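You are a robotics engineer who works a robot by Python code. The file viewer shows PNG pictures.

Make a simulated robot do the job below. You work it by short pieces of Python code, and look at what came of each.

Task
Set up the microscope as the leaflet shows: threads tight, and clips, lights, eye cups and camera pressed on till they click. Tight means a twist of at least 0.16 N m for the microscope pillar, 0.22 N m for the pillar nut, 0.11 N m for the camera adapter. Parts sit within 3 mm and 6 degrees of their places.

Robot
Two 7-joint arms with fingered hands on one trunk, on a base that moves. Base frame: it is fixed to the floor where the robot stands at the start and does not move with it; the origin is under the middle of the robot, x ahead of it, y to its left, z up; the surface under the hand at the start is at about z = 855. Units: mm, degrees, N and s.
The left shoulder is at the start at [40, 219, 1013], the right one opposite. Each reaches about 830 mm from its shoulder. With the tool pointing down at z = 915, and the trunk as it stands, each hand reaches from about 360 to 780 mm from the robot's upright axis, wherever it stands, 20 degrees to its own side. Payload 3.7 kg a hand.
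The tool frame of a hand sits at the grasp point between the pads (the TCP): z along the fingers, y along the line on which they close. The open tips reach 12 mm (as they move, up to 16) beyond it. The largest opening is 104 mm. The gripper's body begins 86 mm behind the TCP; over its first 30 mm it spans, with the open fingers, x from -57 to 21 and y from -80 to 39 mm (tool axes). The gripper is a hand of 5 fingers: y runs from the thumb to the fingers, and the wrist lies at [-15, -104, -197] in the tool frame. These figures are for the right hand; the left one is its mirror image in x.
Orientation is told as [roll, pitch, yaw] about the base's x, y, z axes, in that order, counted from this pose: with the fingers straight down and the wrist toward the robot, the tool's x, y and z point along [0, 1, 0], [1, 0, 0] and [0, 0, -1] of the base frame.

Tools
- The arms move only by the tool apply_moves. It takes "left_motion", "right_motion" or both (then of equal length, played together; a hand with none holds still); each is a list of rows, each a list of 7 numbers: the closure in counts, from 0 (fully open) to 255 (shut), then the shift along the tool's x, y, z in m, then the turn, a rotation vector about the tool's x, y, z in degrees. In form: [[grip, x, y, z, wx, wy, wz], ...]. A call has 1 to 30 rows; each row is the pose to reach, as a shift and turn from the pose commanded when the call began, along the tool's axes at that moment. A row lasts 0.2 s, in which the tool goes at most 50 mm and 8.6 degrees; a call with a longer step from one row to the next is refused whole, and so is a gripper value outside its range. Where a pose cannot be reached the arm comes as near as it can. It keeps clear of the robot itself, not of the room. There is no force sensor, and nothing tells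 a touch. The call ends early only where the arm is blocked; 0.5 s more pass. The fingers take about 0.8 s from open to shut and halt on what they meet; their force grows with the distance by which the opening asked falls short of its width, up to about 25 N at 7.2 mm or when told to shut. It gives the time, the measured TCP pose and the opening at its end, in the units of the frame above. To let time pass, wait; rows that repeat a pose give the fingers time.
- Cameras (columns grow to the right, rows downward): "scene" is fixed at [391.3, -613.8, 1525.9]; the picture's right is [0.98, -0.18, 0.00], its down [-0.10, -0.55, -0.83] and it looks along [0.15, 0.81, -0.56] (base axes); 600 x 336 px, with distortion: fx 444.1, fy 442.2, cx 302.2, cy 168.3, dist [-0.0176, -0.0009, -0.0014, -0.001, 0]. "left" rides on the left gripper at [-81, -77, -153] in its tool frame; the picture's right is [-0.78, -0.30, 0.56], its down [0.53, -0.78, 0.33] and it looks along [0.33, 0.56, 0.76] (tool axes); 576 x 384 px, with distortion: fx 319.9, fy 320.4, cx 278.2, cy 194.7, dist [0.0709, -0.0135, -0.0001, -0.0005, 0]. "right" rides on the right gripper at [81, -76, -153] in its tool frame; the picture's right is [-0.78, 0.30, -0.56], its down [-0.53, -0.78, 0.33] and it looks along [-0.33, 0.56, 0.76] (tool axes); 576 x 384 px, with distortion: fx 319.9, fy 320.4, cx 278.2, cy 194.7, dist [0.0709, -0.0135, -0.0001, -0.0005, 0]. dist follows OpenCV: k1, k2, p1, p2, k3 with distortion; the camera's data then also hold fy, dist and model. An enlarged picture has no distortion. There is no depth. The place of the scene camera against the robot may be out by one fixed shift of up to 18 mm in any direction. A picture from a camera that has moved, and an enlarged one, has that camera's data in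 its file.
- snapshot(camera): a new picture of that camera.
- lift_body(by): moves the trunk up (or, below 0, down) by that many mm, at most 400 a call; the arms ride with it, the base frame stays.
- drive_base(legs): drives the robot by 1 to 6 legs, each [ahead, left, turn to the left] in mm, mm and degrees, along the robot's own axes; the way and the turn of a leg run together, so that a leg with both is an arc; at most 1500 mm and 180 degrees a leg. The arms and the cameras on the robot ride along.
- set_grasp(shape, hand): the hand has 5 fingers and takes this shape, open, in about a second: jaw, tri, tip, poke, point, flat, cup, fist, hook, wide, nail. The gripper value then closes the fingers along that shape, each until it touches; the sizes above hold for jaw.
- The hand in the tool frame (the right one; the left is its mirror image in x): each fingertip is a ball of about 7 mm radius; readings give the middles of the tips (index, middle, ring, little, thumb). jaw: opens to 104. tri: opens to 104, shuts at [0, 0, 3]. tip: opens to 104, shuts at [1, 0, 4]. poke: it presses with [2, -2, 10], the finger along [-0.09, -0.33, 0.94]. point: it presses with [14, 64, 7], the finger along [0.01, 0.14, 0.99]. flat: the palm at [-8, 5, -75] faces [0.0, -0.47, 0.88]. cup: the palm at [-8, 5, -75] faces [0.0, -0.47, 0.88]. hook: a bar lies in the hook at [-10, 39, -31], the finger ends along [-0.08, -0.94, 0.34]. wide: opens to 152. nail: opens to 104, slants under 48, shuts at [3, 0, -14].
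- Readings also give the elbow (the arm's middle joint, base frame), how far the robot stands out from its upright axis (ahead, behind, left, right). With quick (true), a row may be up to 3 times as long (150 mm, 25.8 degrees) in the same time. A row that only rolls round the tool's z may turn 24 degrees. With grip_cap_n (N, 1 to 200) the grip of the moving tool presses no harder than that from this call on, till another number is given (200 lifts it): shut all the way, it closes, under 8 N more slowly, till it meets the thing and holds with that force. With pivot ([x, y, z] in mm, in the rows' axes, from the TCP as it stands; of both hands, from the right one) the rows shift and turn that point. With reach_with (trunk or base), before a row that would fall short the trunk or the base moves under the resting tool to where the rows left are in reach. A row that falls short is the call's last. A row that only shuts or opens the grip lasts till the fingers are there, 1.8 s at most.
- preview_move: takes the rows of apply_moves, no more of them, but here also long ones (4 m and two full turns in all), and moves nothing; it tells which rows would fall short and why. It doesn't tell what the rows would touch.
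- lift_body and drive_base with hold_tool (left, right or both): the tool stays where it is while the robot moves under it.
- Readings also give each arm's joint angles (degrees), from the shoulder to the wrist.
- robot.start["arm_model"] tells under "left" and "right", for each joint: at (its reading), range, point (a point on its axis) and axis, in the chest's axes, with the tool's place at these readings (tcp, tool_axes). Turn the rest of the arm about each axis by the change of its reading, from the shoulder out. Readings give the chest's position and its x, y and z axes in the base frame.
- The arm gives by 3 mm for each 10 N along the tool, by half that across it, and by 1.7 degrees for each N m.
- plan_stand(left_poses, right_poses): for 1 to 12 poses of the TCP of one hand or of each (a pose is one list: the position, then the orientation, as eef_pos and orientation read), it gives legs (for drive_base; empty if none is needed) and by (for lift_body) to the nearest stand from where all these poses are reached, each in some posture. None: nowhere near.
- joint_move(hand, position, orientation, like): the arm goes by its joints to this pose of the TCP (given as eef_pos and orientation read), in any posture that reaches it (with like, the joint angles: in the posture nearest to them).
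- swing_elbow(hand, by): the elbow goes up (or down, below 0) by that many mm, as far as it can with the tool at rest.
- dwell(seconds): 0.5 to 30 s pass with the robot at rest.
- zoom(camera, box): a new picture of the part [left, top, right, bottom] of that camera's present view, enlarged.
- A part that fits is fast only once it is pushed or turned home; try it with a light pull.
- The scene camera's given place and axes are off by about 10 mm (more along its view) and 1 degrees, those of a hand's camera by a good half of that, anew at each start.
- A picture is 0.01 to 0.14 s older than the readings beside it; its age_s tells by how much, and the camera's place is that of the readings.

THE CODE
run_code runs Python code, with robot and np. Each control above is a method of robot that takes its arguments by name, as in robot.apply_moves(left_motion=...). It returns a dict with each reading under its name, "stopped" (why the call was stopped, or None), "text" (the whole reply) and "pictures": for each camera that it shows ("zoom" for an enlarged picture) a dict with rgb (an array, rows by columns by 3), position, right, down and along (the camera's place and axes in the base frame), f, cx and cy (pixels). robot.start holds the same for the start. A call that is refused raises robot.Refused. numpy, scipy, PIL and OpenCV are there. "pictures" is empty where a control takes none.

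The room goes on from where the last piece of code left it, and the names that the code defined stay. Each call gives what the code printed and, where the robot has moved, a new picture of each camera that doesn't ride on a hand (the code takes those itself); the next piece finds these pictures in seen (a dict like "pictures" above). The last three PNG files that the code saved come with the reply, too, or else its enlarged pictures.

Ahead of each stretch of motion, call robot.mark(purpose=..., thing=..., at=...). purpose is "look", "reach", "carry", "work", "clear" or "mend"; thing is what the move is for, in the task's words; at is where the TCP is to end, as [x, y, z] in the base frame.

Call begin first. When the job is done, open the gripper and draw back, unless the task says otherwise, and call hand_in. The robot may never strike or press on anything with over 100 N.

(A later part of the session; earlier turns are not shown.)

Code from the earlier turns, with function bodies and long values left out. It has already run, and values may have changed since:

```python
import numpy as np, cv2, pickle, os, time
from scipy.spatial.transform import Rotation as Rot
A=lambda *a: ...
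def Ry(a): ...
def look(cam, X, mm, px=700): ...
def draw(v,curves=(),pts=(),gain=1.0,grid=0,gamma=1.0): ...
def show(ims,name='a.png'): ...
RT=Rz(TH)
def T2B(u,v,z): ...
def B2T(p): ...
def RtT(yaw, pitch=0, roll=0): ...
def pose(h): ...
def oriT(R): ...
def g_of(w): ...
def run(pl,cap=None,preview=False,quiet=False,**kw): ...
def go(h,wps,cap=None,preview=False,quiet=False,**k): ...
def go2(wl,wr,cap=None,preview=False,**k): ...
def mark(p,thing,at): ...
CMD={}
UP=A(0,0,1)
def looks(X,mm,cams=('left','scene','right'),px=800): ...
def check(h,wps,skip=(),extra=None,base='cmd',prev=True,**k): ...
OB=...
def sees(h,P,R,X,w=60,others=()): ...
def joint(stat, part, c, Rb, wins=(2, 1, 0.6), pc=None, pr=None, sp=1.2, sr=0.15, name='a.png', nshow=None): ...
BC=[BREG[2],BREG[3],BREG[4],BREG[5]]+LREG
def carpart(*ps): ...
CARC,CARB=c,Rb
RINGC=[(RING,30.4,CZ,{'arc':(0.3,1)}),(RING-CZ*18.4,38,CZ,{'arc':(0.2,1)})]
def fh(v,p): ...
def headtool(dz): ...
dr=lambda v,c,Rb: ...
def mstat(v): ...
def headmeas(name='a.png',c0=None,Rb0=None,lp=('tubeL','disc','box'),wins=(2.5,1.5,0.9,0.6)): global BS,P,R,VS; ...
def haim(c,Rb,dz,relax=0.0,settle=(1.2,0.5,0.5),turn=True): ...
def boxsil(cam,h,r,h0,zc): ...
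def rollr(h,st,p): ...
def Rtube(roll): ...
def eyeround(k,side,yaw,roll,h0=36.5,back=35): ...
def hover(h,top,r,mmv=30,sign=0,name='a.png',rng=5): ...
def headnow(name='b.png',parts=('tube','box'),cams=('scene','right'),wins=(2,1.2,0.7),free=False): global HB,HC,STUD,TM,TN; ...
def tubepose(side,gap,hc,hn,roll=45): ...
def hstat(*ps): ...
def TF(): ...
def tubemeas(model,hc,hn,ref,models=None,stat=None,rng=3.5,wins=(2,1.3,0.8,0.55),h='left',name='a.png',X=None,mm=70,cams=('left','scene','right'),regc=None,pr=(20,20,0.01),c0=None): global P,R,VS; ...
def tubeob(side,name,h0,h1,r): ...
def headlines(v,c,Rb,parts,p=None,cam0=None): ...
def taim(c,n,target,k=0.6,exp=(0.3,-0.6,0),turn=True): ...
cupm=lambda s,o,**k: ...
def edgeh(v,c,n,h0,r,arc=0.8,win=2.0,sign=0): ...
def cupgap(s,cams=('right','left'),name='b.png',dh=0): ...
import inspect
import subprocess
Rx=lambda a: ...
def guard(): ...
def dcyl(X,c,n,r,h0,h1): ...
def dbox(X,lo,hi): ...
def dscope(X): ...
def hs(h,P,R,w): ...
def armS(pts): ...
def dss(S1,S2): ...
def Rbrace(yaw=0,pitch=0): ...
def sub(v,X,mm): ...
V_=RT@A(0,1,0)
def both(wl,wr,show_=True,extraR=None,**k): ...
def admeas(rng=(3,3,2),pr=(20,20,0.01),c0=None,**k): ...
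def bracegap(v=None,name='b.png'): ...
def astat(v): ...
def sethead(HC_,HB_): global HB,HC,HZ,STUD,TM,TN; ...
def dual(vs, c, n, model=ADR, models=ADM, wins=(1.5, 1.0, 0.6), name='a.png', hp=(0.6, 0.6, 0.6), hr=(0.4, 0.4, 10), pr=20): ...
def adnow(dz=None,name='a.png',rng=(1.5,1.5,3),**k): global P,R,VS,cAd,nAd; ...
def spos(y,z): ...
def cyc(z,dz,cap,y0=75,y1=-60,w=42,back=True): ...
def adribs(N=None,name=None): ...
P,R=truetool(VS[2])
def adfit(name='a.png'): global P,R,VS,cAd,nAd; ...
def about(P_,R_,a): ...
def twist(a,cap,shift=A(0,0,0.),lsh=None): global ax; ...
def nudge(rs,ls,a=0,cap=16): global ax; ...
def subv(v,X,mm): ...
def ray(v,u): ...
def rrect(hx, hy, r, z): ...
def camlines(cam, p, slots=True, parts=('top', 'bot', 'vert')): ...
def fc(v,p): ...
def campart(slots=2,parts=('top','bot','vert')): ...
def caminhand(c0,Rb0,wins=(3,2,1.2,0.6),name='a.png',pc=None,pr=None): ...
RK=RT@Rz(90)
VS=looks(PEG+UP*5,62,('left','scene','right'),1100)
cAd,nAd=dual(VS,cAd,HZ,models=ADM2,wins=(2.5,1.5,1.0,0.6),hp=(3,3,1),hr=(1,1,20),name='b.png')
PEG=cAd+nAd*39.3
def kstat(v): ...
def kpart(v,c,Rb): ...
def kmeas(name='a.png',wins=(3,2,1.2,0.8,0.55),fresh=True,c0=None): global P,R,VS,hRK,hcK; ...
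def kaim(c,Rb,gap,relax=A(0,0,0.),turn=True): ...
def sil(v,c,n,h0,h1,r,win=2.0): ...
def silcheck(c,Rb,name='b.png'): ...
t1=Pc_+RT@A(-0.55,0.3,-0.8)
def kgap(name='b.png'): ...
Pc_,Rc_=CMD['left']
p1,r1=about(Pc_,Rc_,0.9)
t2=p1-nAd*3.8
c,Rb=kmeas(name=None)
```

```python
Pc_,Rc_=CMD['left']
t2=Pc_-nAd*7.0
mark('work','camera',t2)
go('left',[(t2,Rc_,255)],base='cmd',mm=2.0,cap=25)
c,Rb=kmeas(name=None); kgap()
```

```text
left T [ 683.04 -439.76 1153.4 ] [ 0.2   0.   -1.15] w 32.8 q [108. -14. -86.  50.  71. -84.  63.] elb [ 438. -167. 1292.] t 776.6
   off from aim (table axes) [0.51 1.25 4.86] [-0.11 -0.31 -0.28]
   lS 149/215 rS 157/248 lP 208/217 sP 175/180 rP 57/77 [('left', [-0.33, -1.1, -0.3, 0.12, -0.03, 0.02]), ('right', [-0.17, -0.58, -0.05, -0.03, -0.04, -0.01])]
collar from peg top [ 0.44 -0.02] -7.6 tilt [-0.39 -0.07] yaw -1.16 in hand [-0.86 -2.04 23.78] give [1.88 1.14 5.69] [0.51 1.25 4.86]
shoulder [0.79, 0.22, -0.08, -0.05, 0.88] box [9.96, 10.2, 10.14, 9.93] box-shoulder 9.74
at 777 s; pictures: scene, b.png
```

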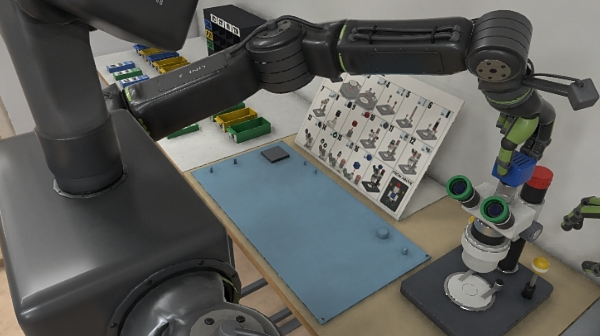

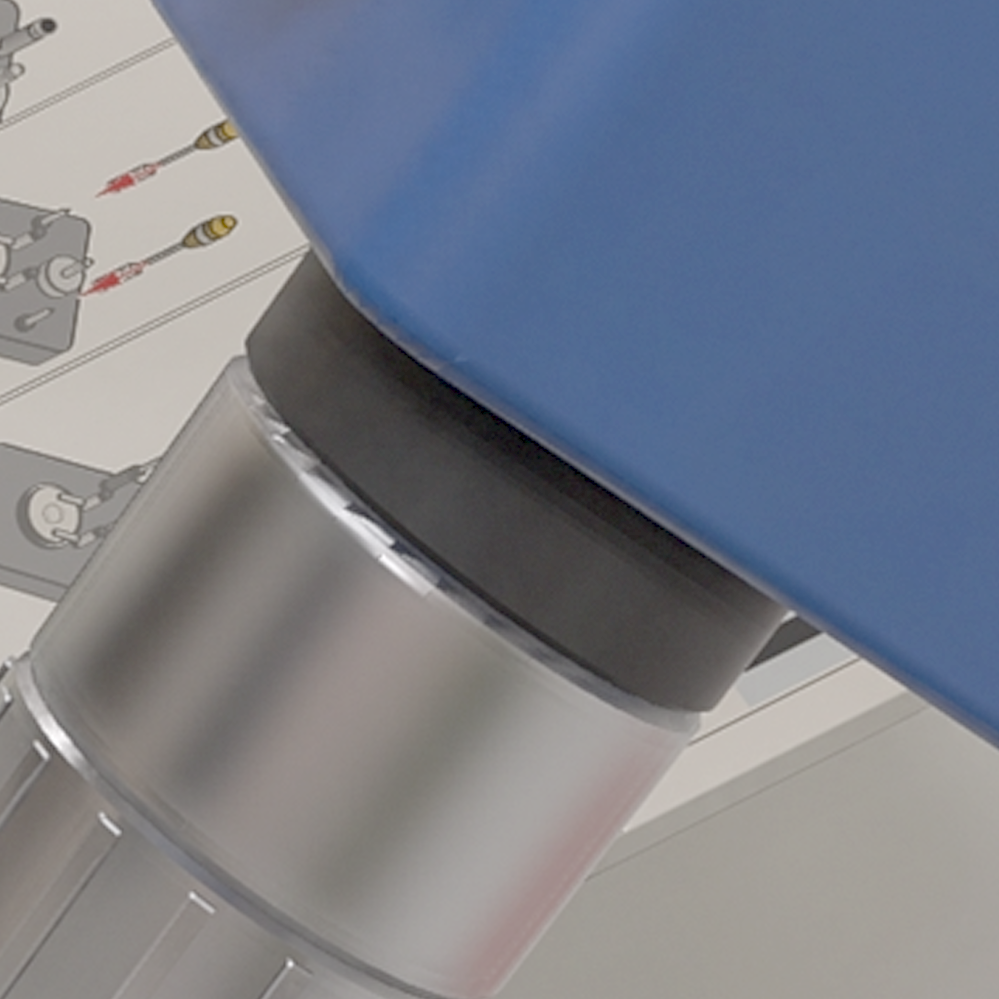

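```python
Pc_,Rc_=CMD['left']
t2=Pc_+nAd*8.4
mark('work','camera',t2)
go('left',[(t2,Rc_,255)],base='cmd',mm=2.5)
c,Rb=kmeas(name='a.png'); kgap()
```

```text
left T [ 683.43 -439.39 1155.1 ] [ 0.3   0.4  -1.15] w 32.2 q [109. -14. -86.  49.  71. -84.  62.] elb [ 438. -168. 1291.] t 777.8
   off from aim (table axes) [ 0.85  1.6  -1.84] [-0.01  0.08 -0.28]
   lS 154/220 rS 140/254 lP 204/216 sP 162/185 rP 66/103 [('left', [0.18, -0.63, 0.23, 0.12, -0.03, 0.07]), ('right', [-1.25, 0.16, 0.37, -0.03, -0.03, -0.01])]
collar from peg top [ 0.31 -0.24] -7.39 tilt [-0.1  -0.28] yaw -1.05 in hand [-0.91 -2.38 24.24] give [ 2.23  0.85 -2.05] [ 0.85  1.6  -1.84]
shoulder [1.0, 0.28, -0.08, -0.08, 0.85] box [10.02, 10.26, 10.2, 9.96] box-shoulder 9.83
at 778 s; pictures: scene, a.png, b.png
```

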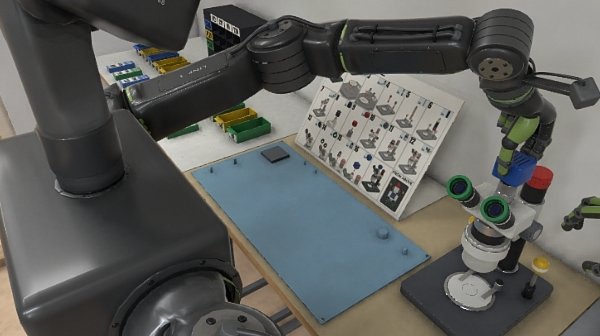

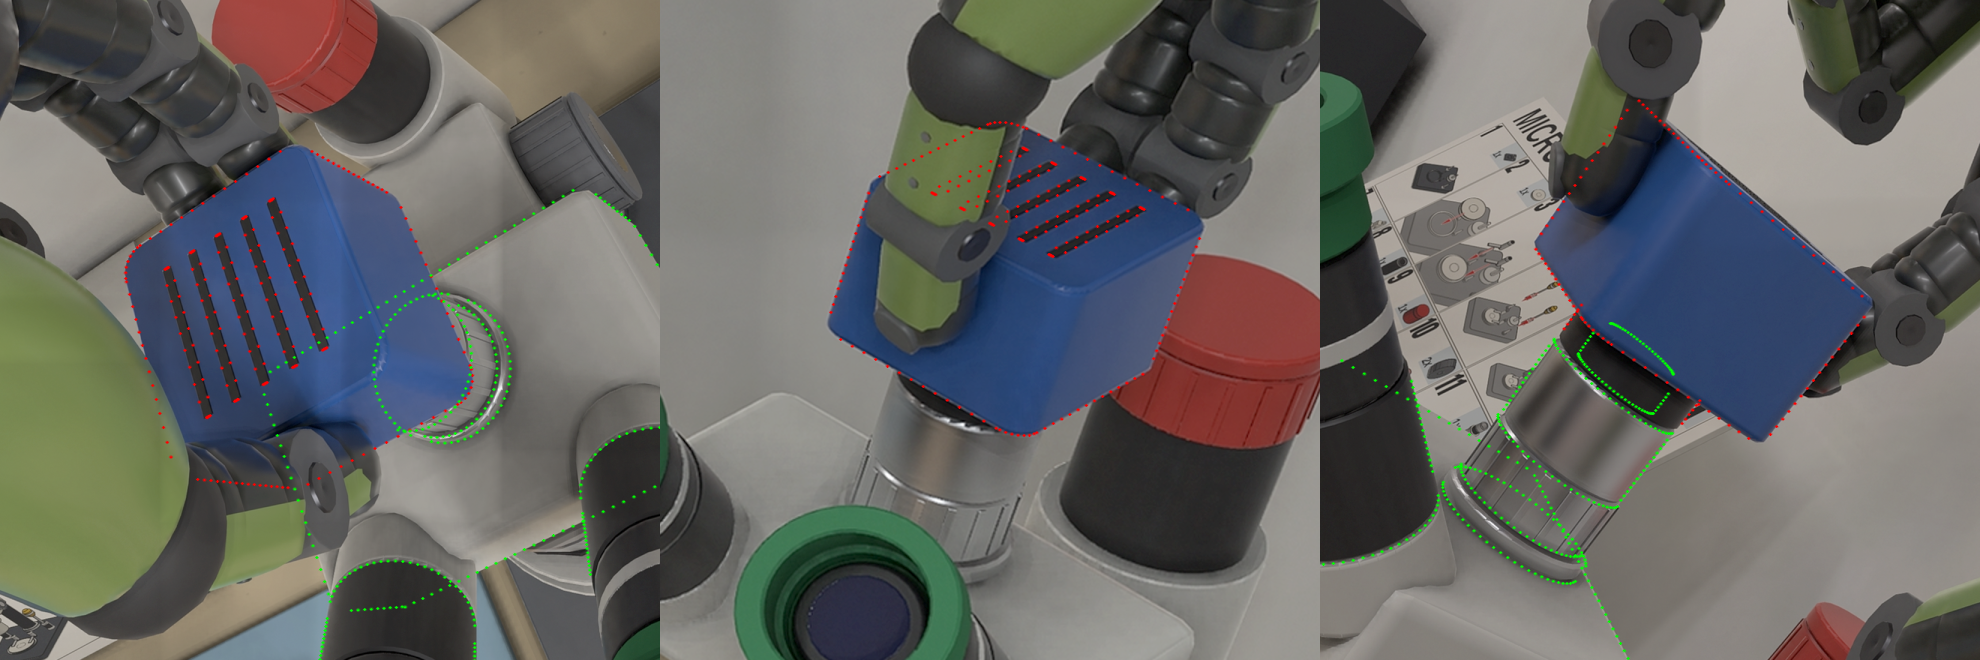

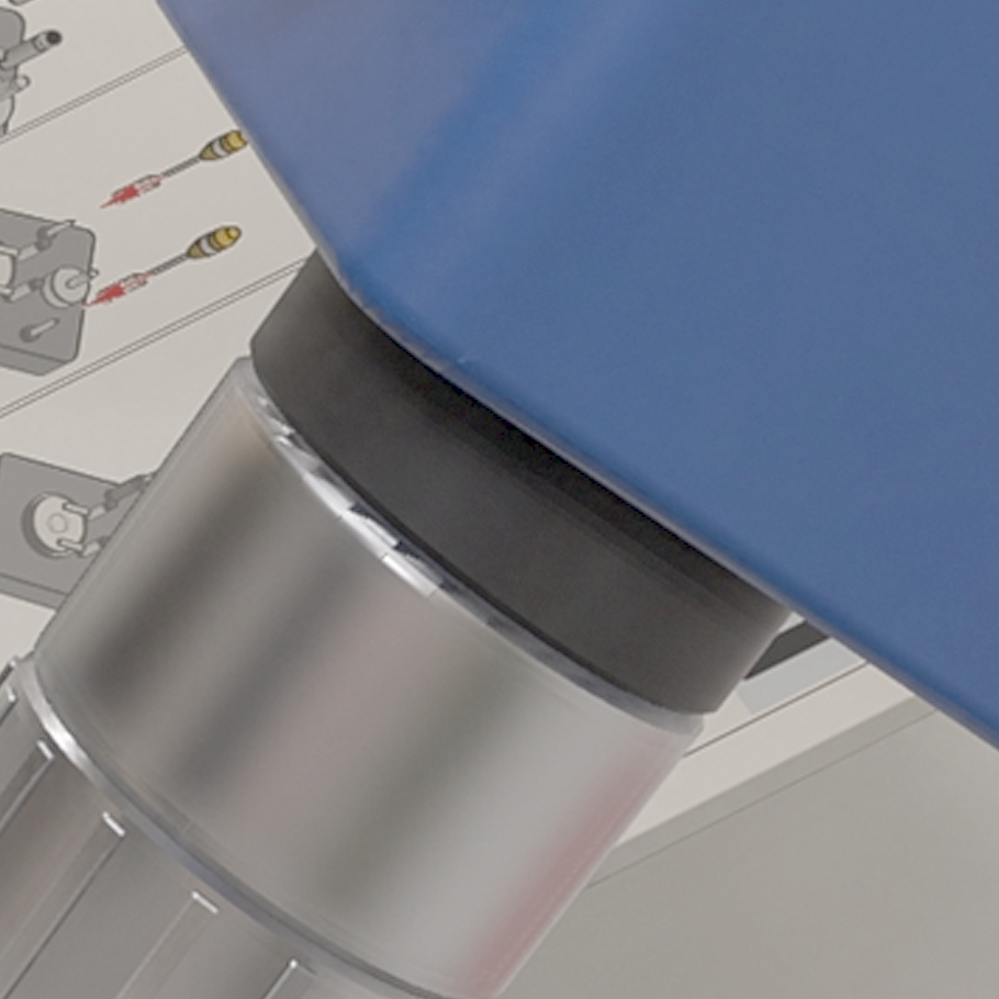

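```python
Pc_,Rc_=CMD['left']
t2=Pc_-nAd*2.0
mark('clear','camera',t2)
run({'left':(CMD['left'],[(Pc_-nAd*1.4,Rc_,255),(t2,Rc_,255),(t2,Rc_,g_of(62))])})
VS=looks(PEG-UP*20,75,('left','scene','right'),1200)
ADM3={'left':[('c',0.5,14.5,'near')],'scene':[('c',12.8,14.3,'near'),('l',14,24,14)],'right':[('c',30.8,14,'near'),('c',12.8,14.3,'near'),('c',0.5,14.5,'near'),('l',14,29,14)]}
cAd,nAd=dual(VS,cAd,nAd,models=ADM3,wins=(2.5,1.5,1.0,0.6),hp=(3,3,1),hr=(1,1,20),name='b.png'); PEG=cAd+nAd*39.3
c,Rb=kmeas(name='a.png',c0=c)
```

```text
left T [ 683.07 -438.01 1154.9 ] [ 0.2   0.3  -0.65] w 63.2 q [109. -14. -86.  49.  71. -85.  63.] elb [ 438. -168. 1291.] t 779.7
   off from aim (table axes) [ 0.51  2.98 -0.04] [-0.11 -0.01  0.22]
   lH 138/208 lP 24/30 sH 181/254 sP 25/44 rH 137/202 rP 59/107
head: spigot [-1.47  1.14  0.84] turn [0.04 0.38 0.74] | part from stud top [-0.87 -1.  ] -10.93 tilt [2.09 2.73]
   lS 128/209 rS 146/256 lP 226/232 sP 169/194 rP 69/98 [('left', [0.2, -1.27, -1.42, 0.03, -0.01, -0.08]), ('right', [-1.61, 0.32, 1.1, 0.05, -0.02, -0.02])]
collar from peg top [-1.04 -1.03] -6.29 tilt [-2.38 -2.41] yaw -0.08 in hand [-1.13 -1.91 24.28] give [1.02 0.83 0.26] [ 0.51  2.98 -0.04]
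at 780 s; pictures: scene, a.png
```

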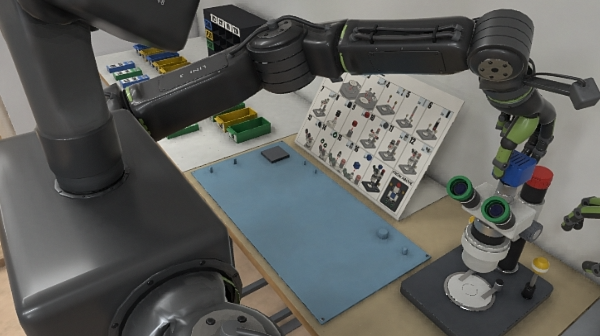

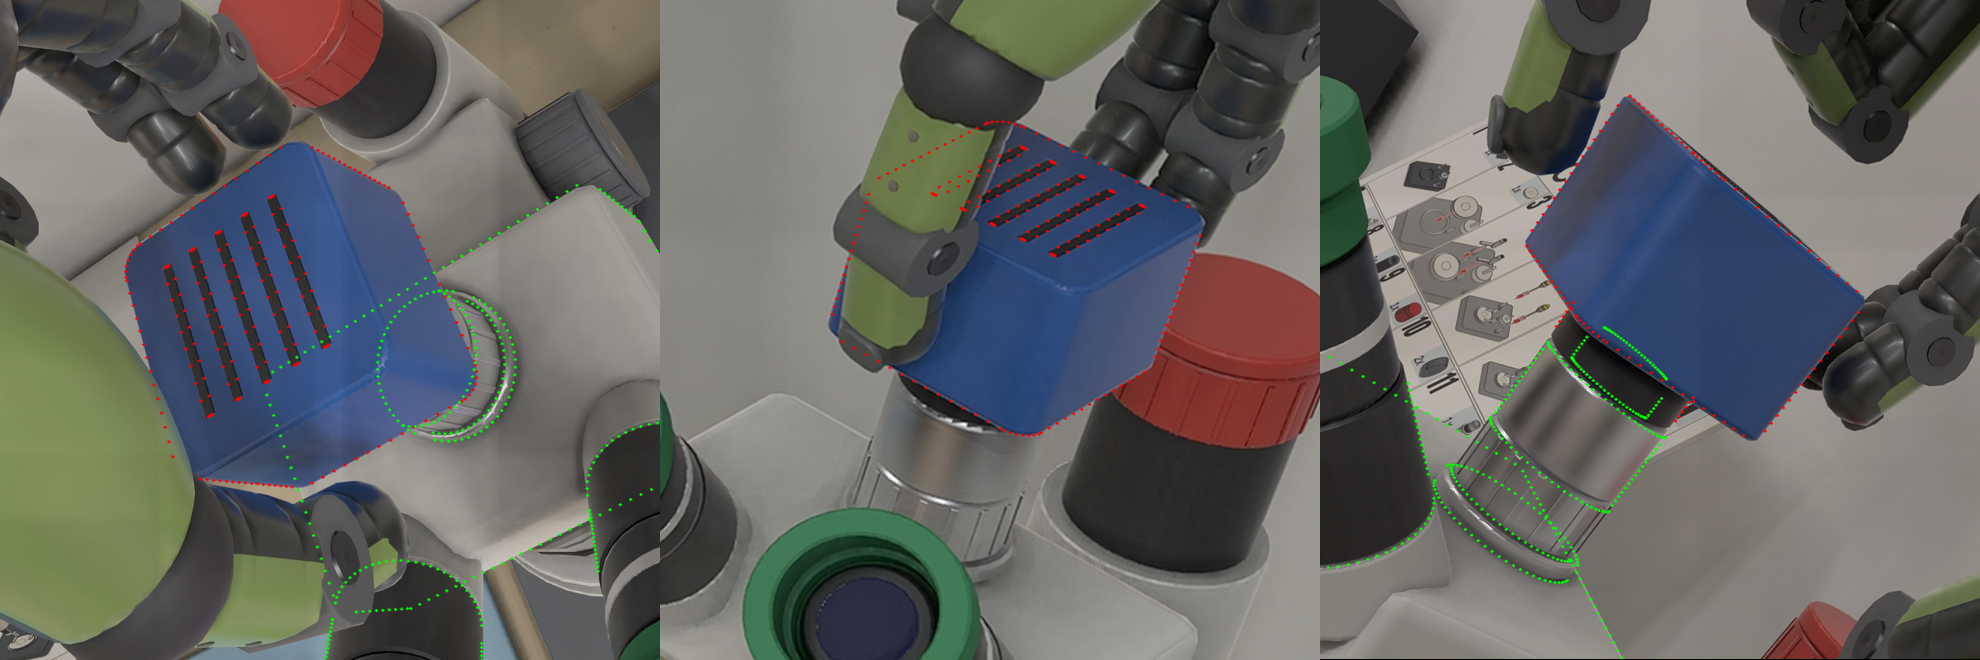

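```python
u_,v_,_=B2T(c); OB['cam']=(u_,v_,26,1120,1163)
PL0,RL0=CMD['left']
PLe,RLe=T2B(560,-250,1120),RtT(-55,15,0)
PRe,RRe=T2B(590,-610,1060),RtT(45,22,0)
pts_=[T2B(683,-441,1163),T2B(671,-441,870),T2B(781,-441,1100),T2B(752,-373,960),T2B(752,-510,960),T2B(600,-441,1130)]
print(sees('left',PLe,RLe,pts_,w=70)); print(sees('right',PRe,RRe,pts_,w=70))
wl=[(PL0+UP*45,RL0,g_of(64)),(T2B(640,-340,1205),RtT(-22,4),g_of(70)),(PLe,RLe,g_of(80))]
wr=[(PRe,RRe,g_of(80))]
both(wl,wr,blend=20); check('left',wl,blend=20); check('right',wr)
```

```text
(array([ 428., -204., 1248.]), [(226, 53, 358, 33), (367, 200, 507, 46), (215, 116, 450, 9), (278, 211, 465, 5), (306, 138, 530, 30), (308, 48, 315, 57)])
(array([ 443., -643., 1172.]), [(321, -5, 314, 52), (154, 202, 429, 52), (324, 81, 400, 25), (217, 121, 462, 51), (265, 201, 398, 5), (227, -18, 259, 70)])
10 rows; 30 [((3.1, 0, 0), 'l:cam'), ((78.0, 0, 4, 10), 'hands')]
 clearance left 21 rows: [('cam', (3.2, 0, 0))]
  10 every row is in reach
 clearance right 9 rows: []
  5 every row is in reach
at 780 s; pictures: scene
```

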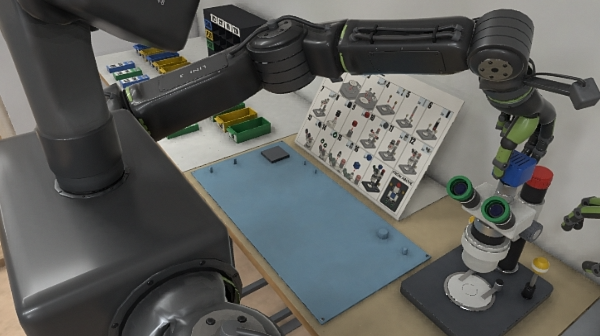

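```python
mark('clear','camera',PLe)
go2(wl,wr,base='cmd',blend=20)
FV=[look(k,T2B(700,-441,1010),190,1500) for k in('scene','left','right')]
for v,nm in zip(FV,('f1.png','f2.png','f3.png')): show([draw(v,gamma=0.7)],nm)
```

```text
left T [ 559.45 -248.3  1118.  ] [  0.3  -15.   -54.75] w 79.0 q [ 93.  48. -75. 119.  82. -54.  21.] elb [ 378.  154. 1212.] t 782.2
   off from aim (table axes) [-0.55  1.7  -2.  ] [ 0.17 -0.24  0.33]
right T [ 589.13 -608.74 1060.8 ] [ -0.2  -22.3   45.15] w 81.1 q [ 76.  85. -73. 107. 122. -41. -38.] elb [ 196. -829. 1190.] t 782.2
   off from aim (table axes) [-0.87  1.26  0.8 ] [ 0.08 -0.34  0.07]
at 782 s; pictures: scene, f1.png, f2.png, f3.png
```

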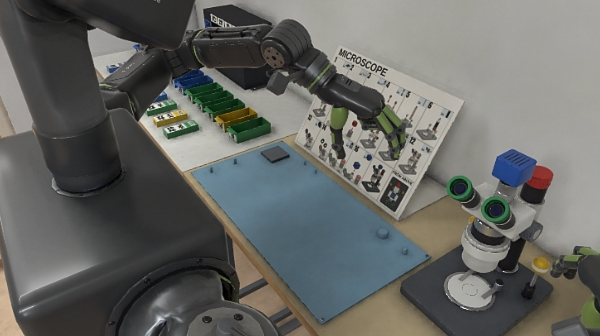

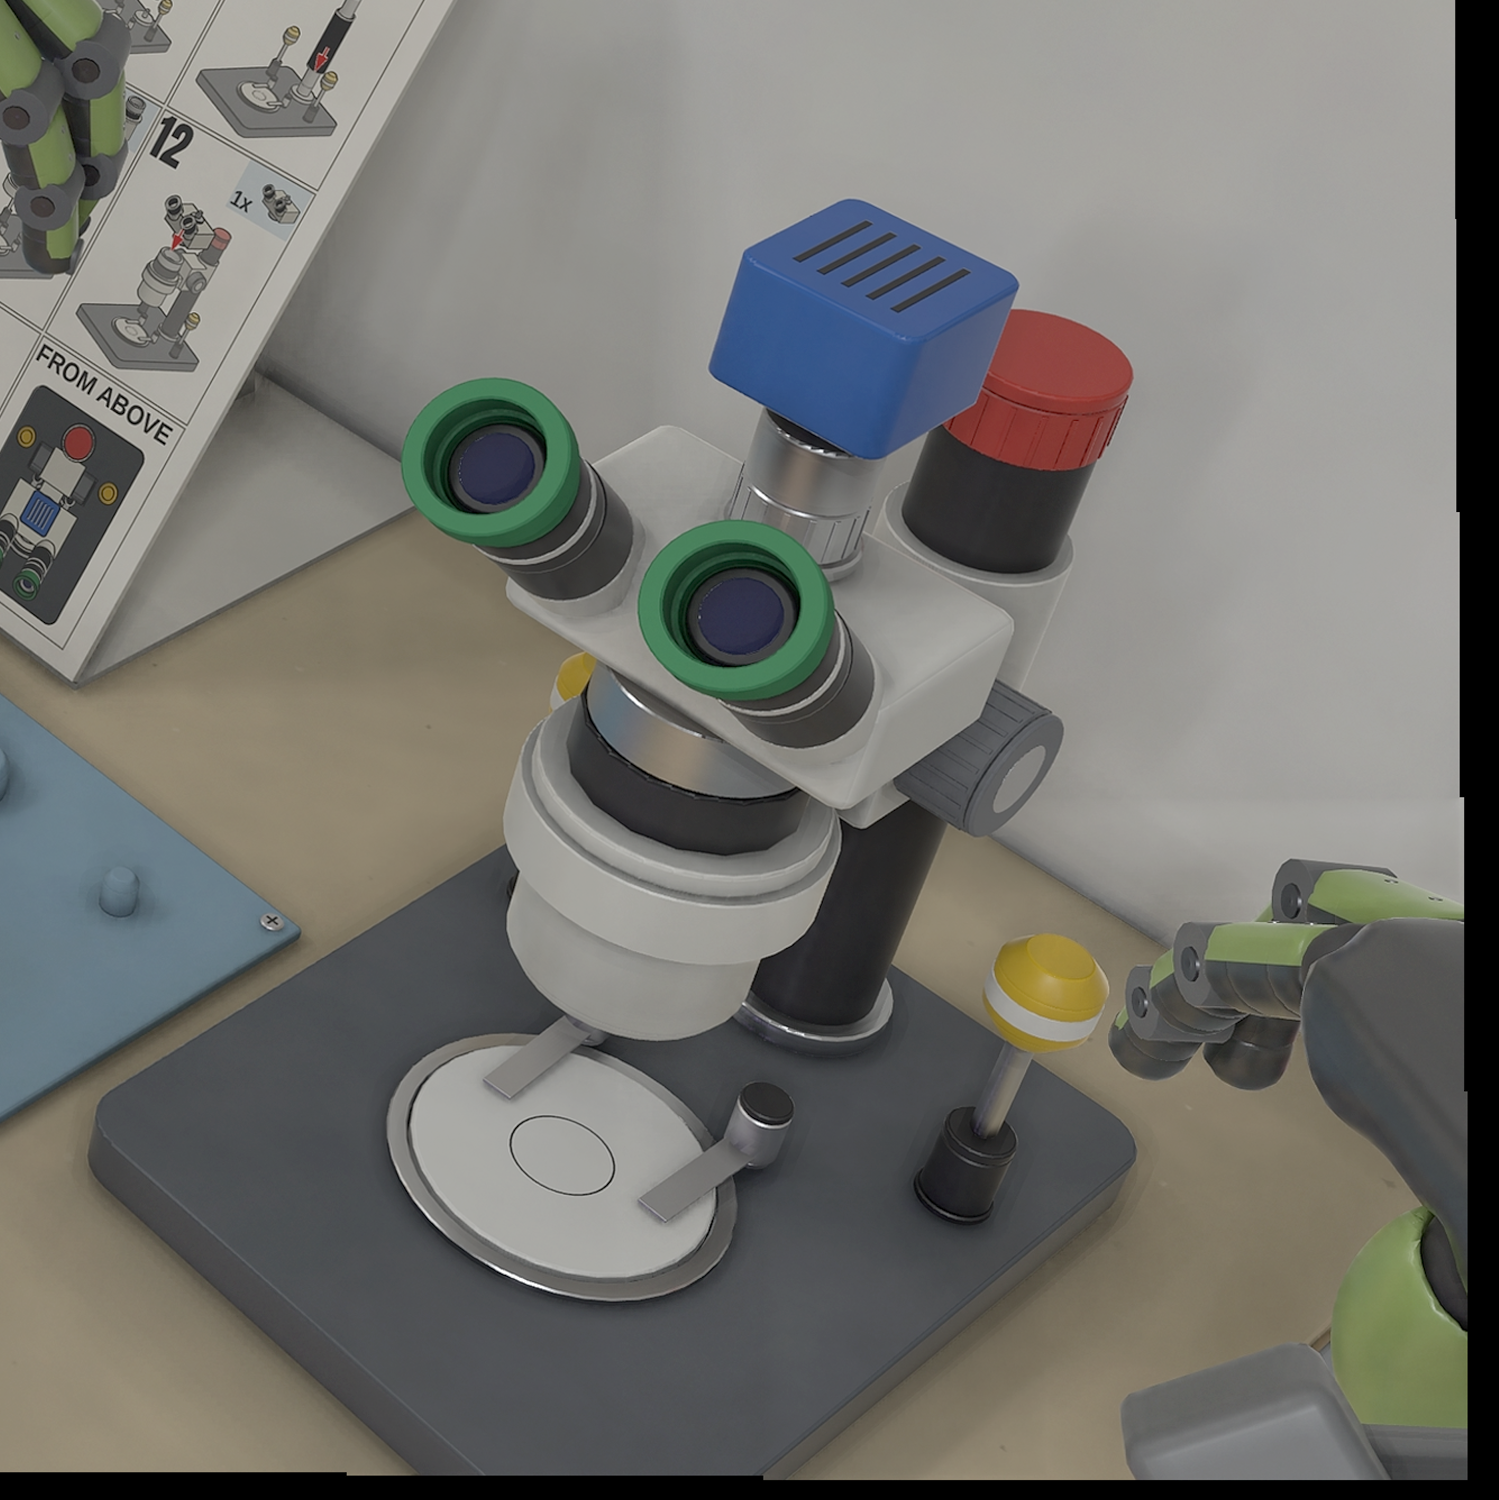

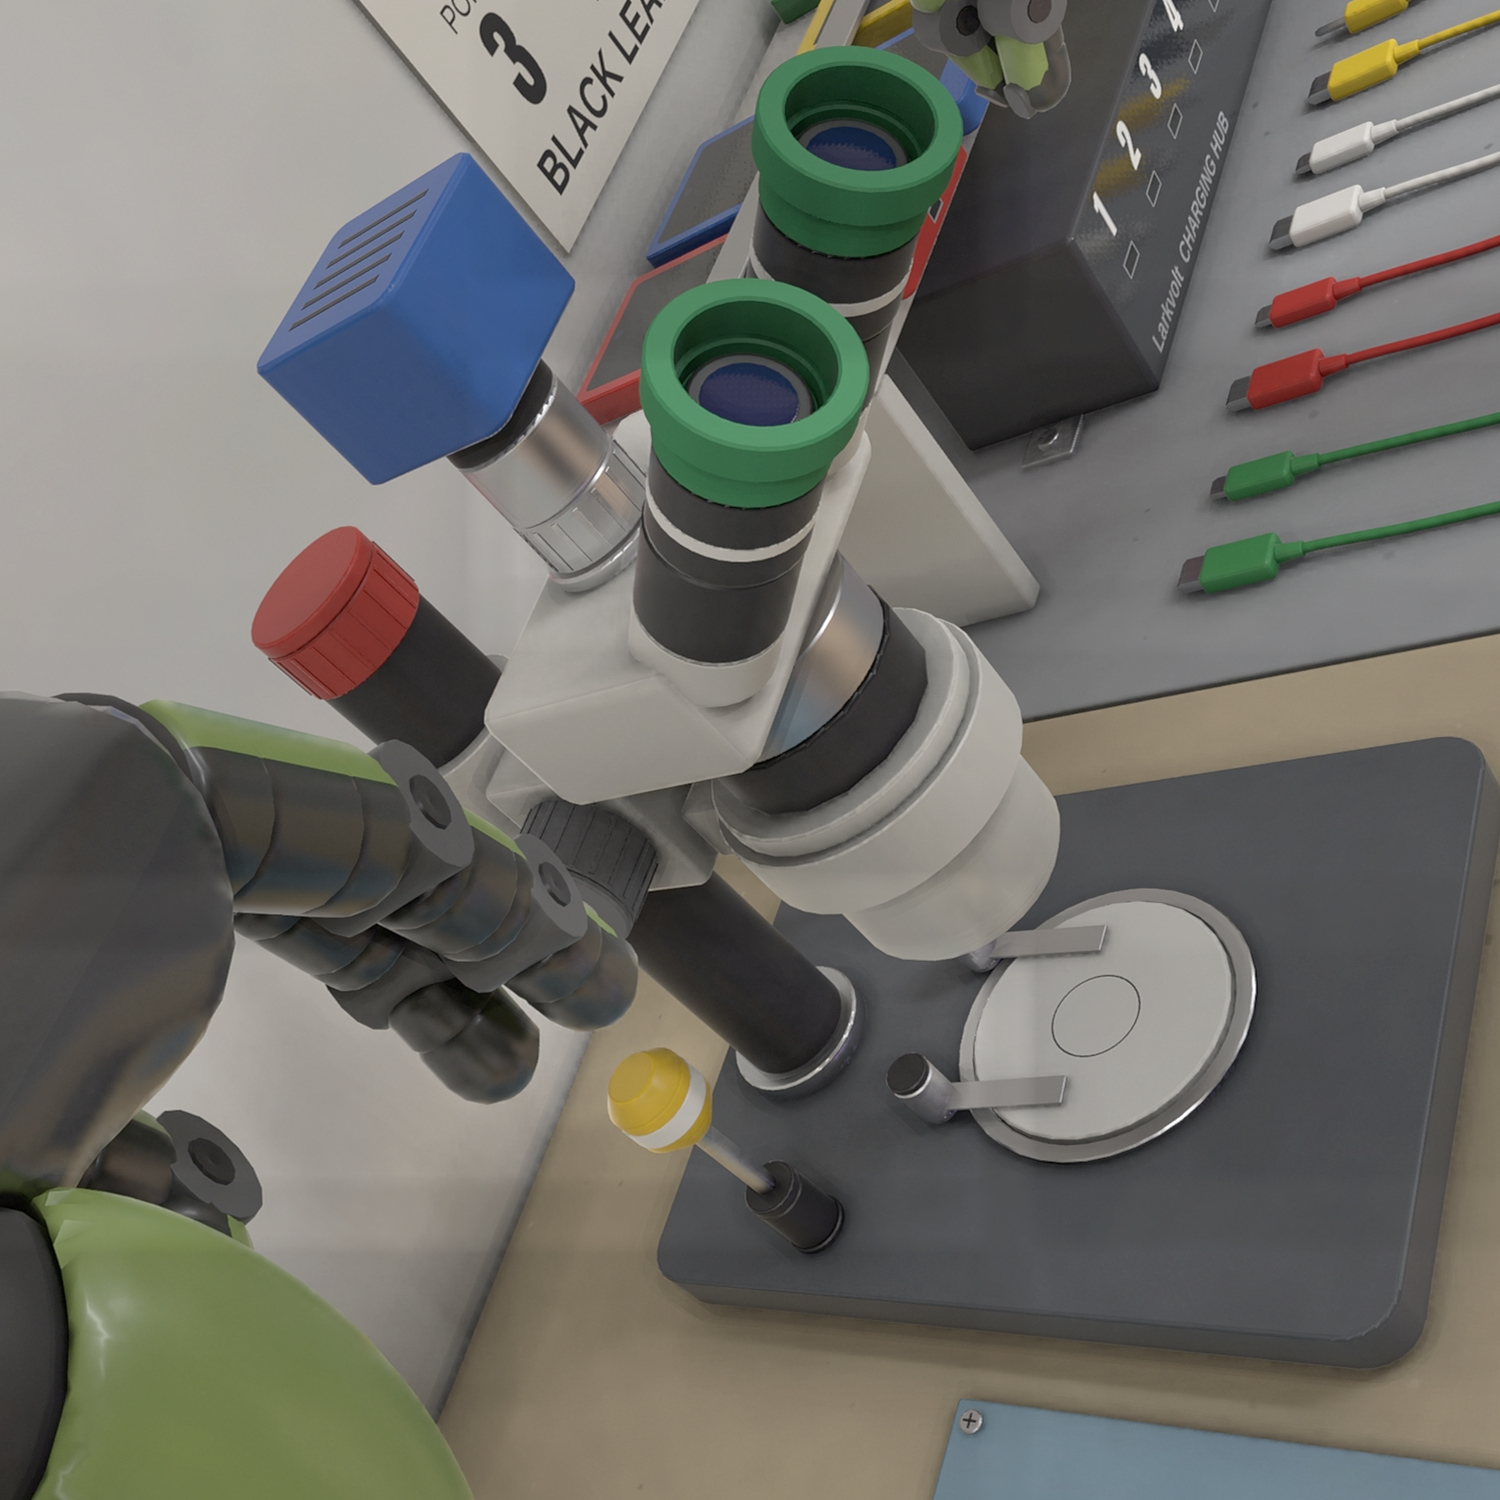

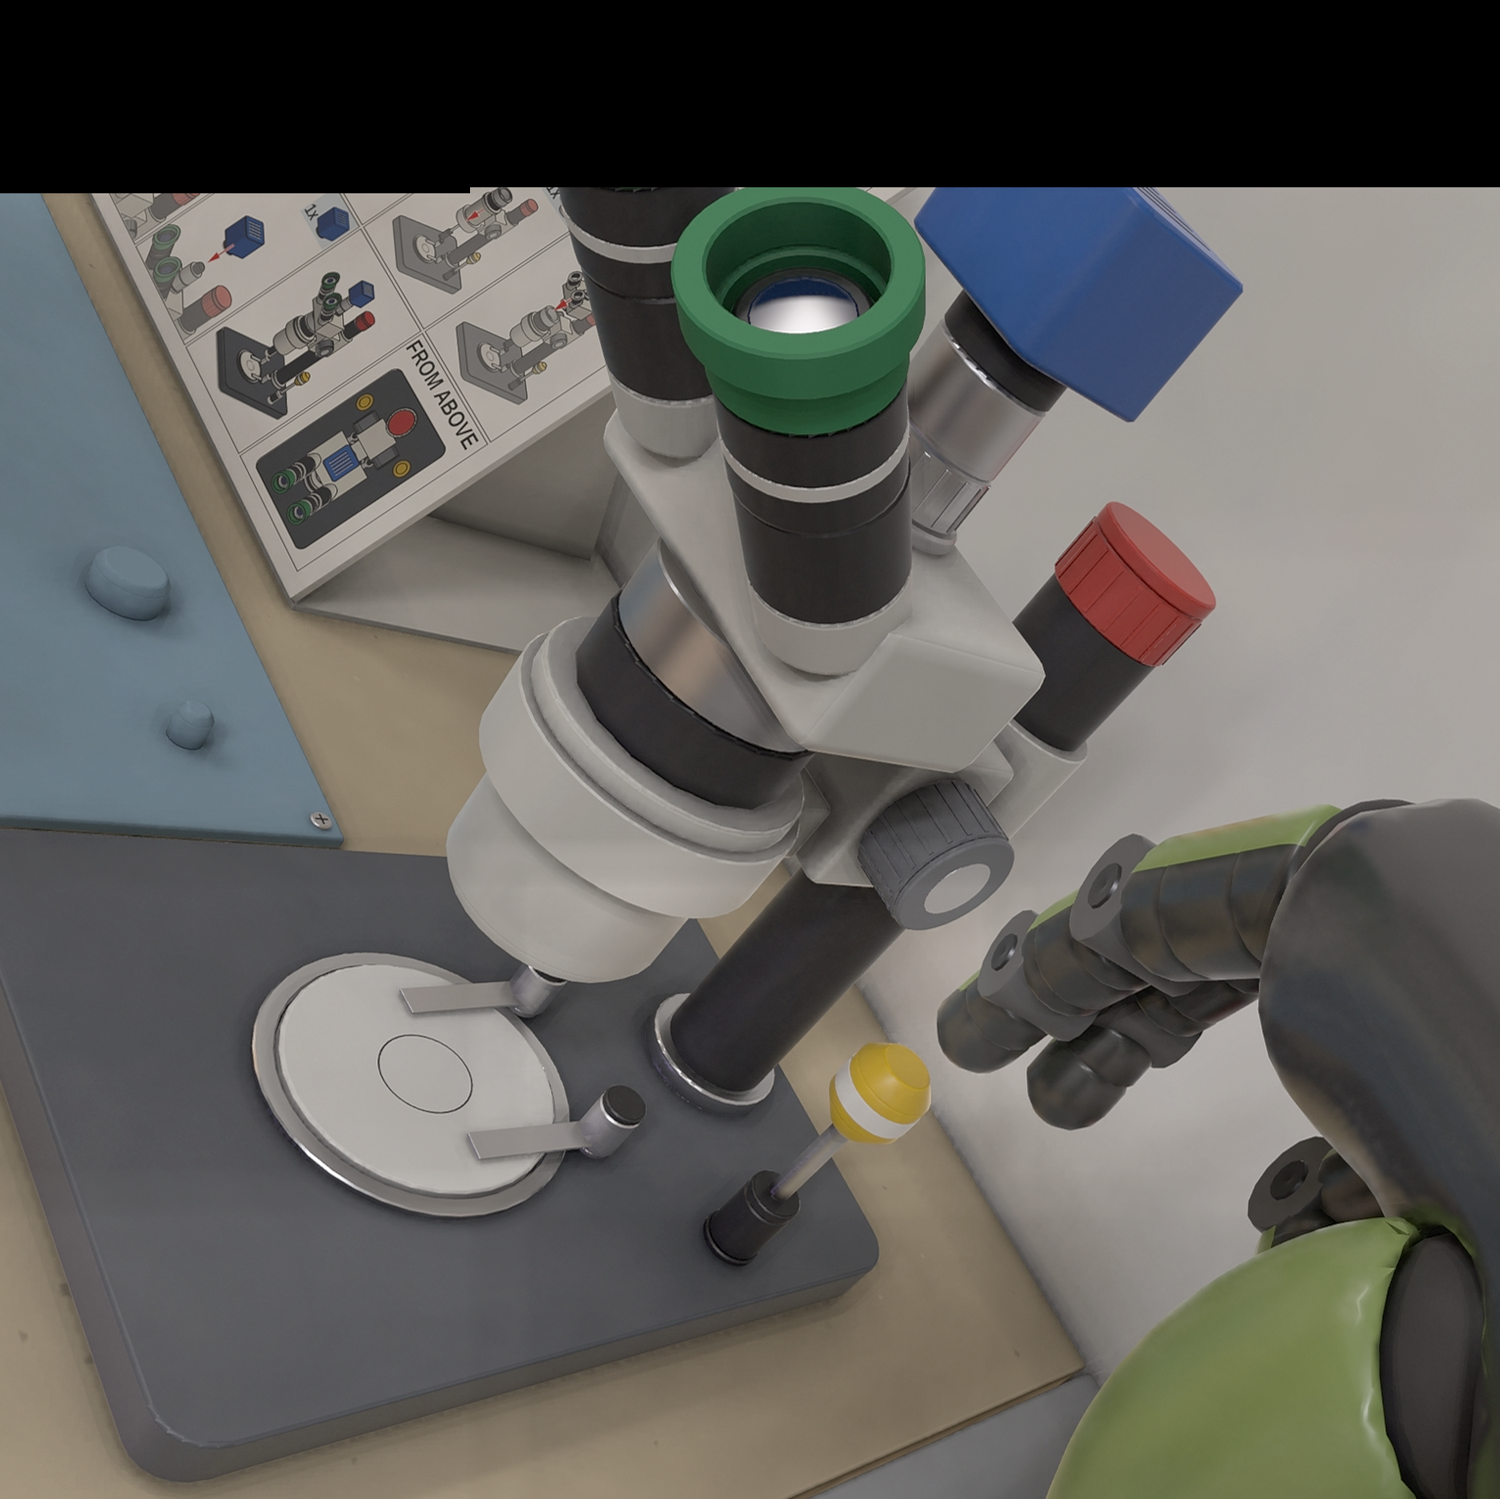

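```python
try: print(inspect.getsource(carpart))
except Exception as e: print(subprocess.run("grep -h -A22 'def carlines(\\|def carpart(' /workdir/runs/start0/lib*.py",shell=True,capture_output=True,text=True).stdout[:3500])
print([ (B2T(b[0]).round(1).tolist(),b[1]) for b in BC]); print(B2T(RINGC[1][0]),RINGC[1][1],B2T(CARC),Rot.from_matrix(RT.T@CARB).as_rotvec(degrees=True))
vm=look('scene',T2B(560,-20,860),260,1300)
s0=robot.start['pictures']['scene']['rgb']; s1=robot.snapshot(camera='scene')['pictures']['scene']['rgb']
show([draw(vm,gamma=0.8)],'f1.png'); show([cv2.resize(np.vstack([s0,s1]),None,fx=2,fy=2,interpolation=cv2.INTER_CUBIC)],'f2.png')
show([draw(look('left',T2B(740,-415,1016),36,800),gamma=0.6),draw(look('right',T2B(740,-470,1016),36,800),gamma=0.6),draw(look('right',PEG-UP*18,36,800),gamma=0.6)],'f3.png')
```

```text
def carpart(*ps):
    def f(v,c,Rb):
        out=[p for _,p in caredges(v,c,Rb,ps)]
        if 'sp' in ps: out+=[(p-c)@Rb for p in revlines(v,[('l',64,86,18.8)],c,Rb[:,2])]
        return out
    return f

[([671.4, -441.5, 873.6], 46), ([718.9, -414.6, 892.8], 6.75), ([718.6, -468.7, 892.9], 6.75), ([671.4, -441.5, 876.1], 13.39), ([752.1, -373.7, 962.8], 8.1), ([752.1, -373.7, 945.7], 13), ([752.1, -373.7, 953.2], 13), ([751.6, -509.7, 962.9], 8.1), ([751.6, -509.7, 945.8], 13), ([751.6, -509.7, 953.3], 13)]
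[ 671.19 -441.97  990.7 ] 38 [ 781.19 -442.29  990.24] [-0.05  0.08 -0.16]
at 782 s; pictures: f1.png, f2.png
```

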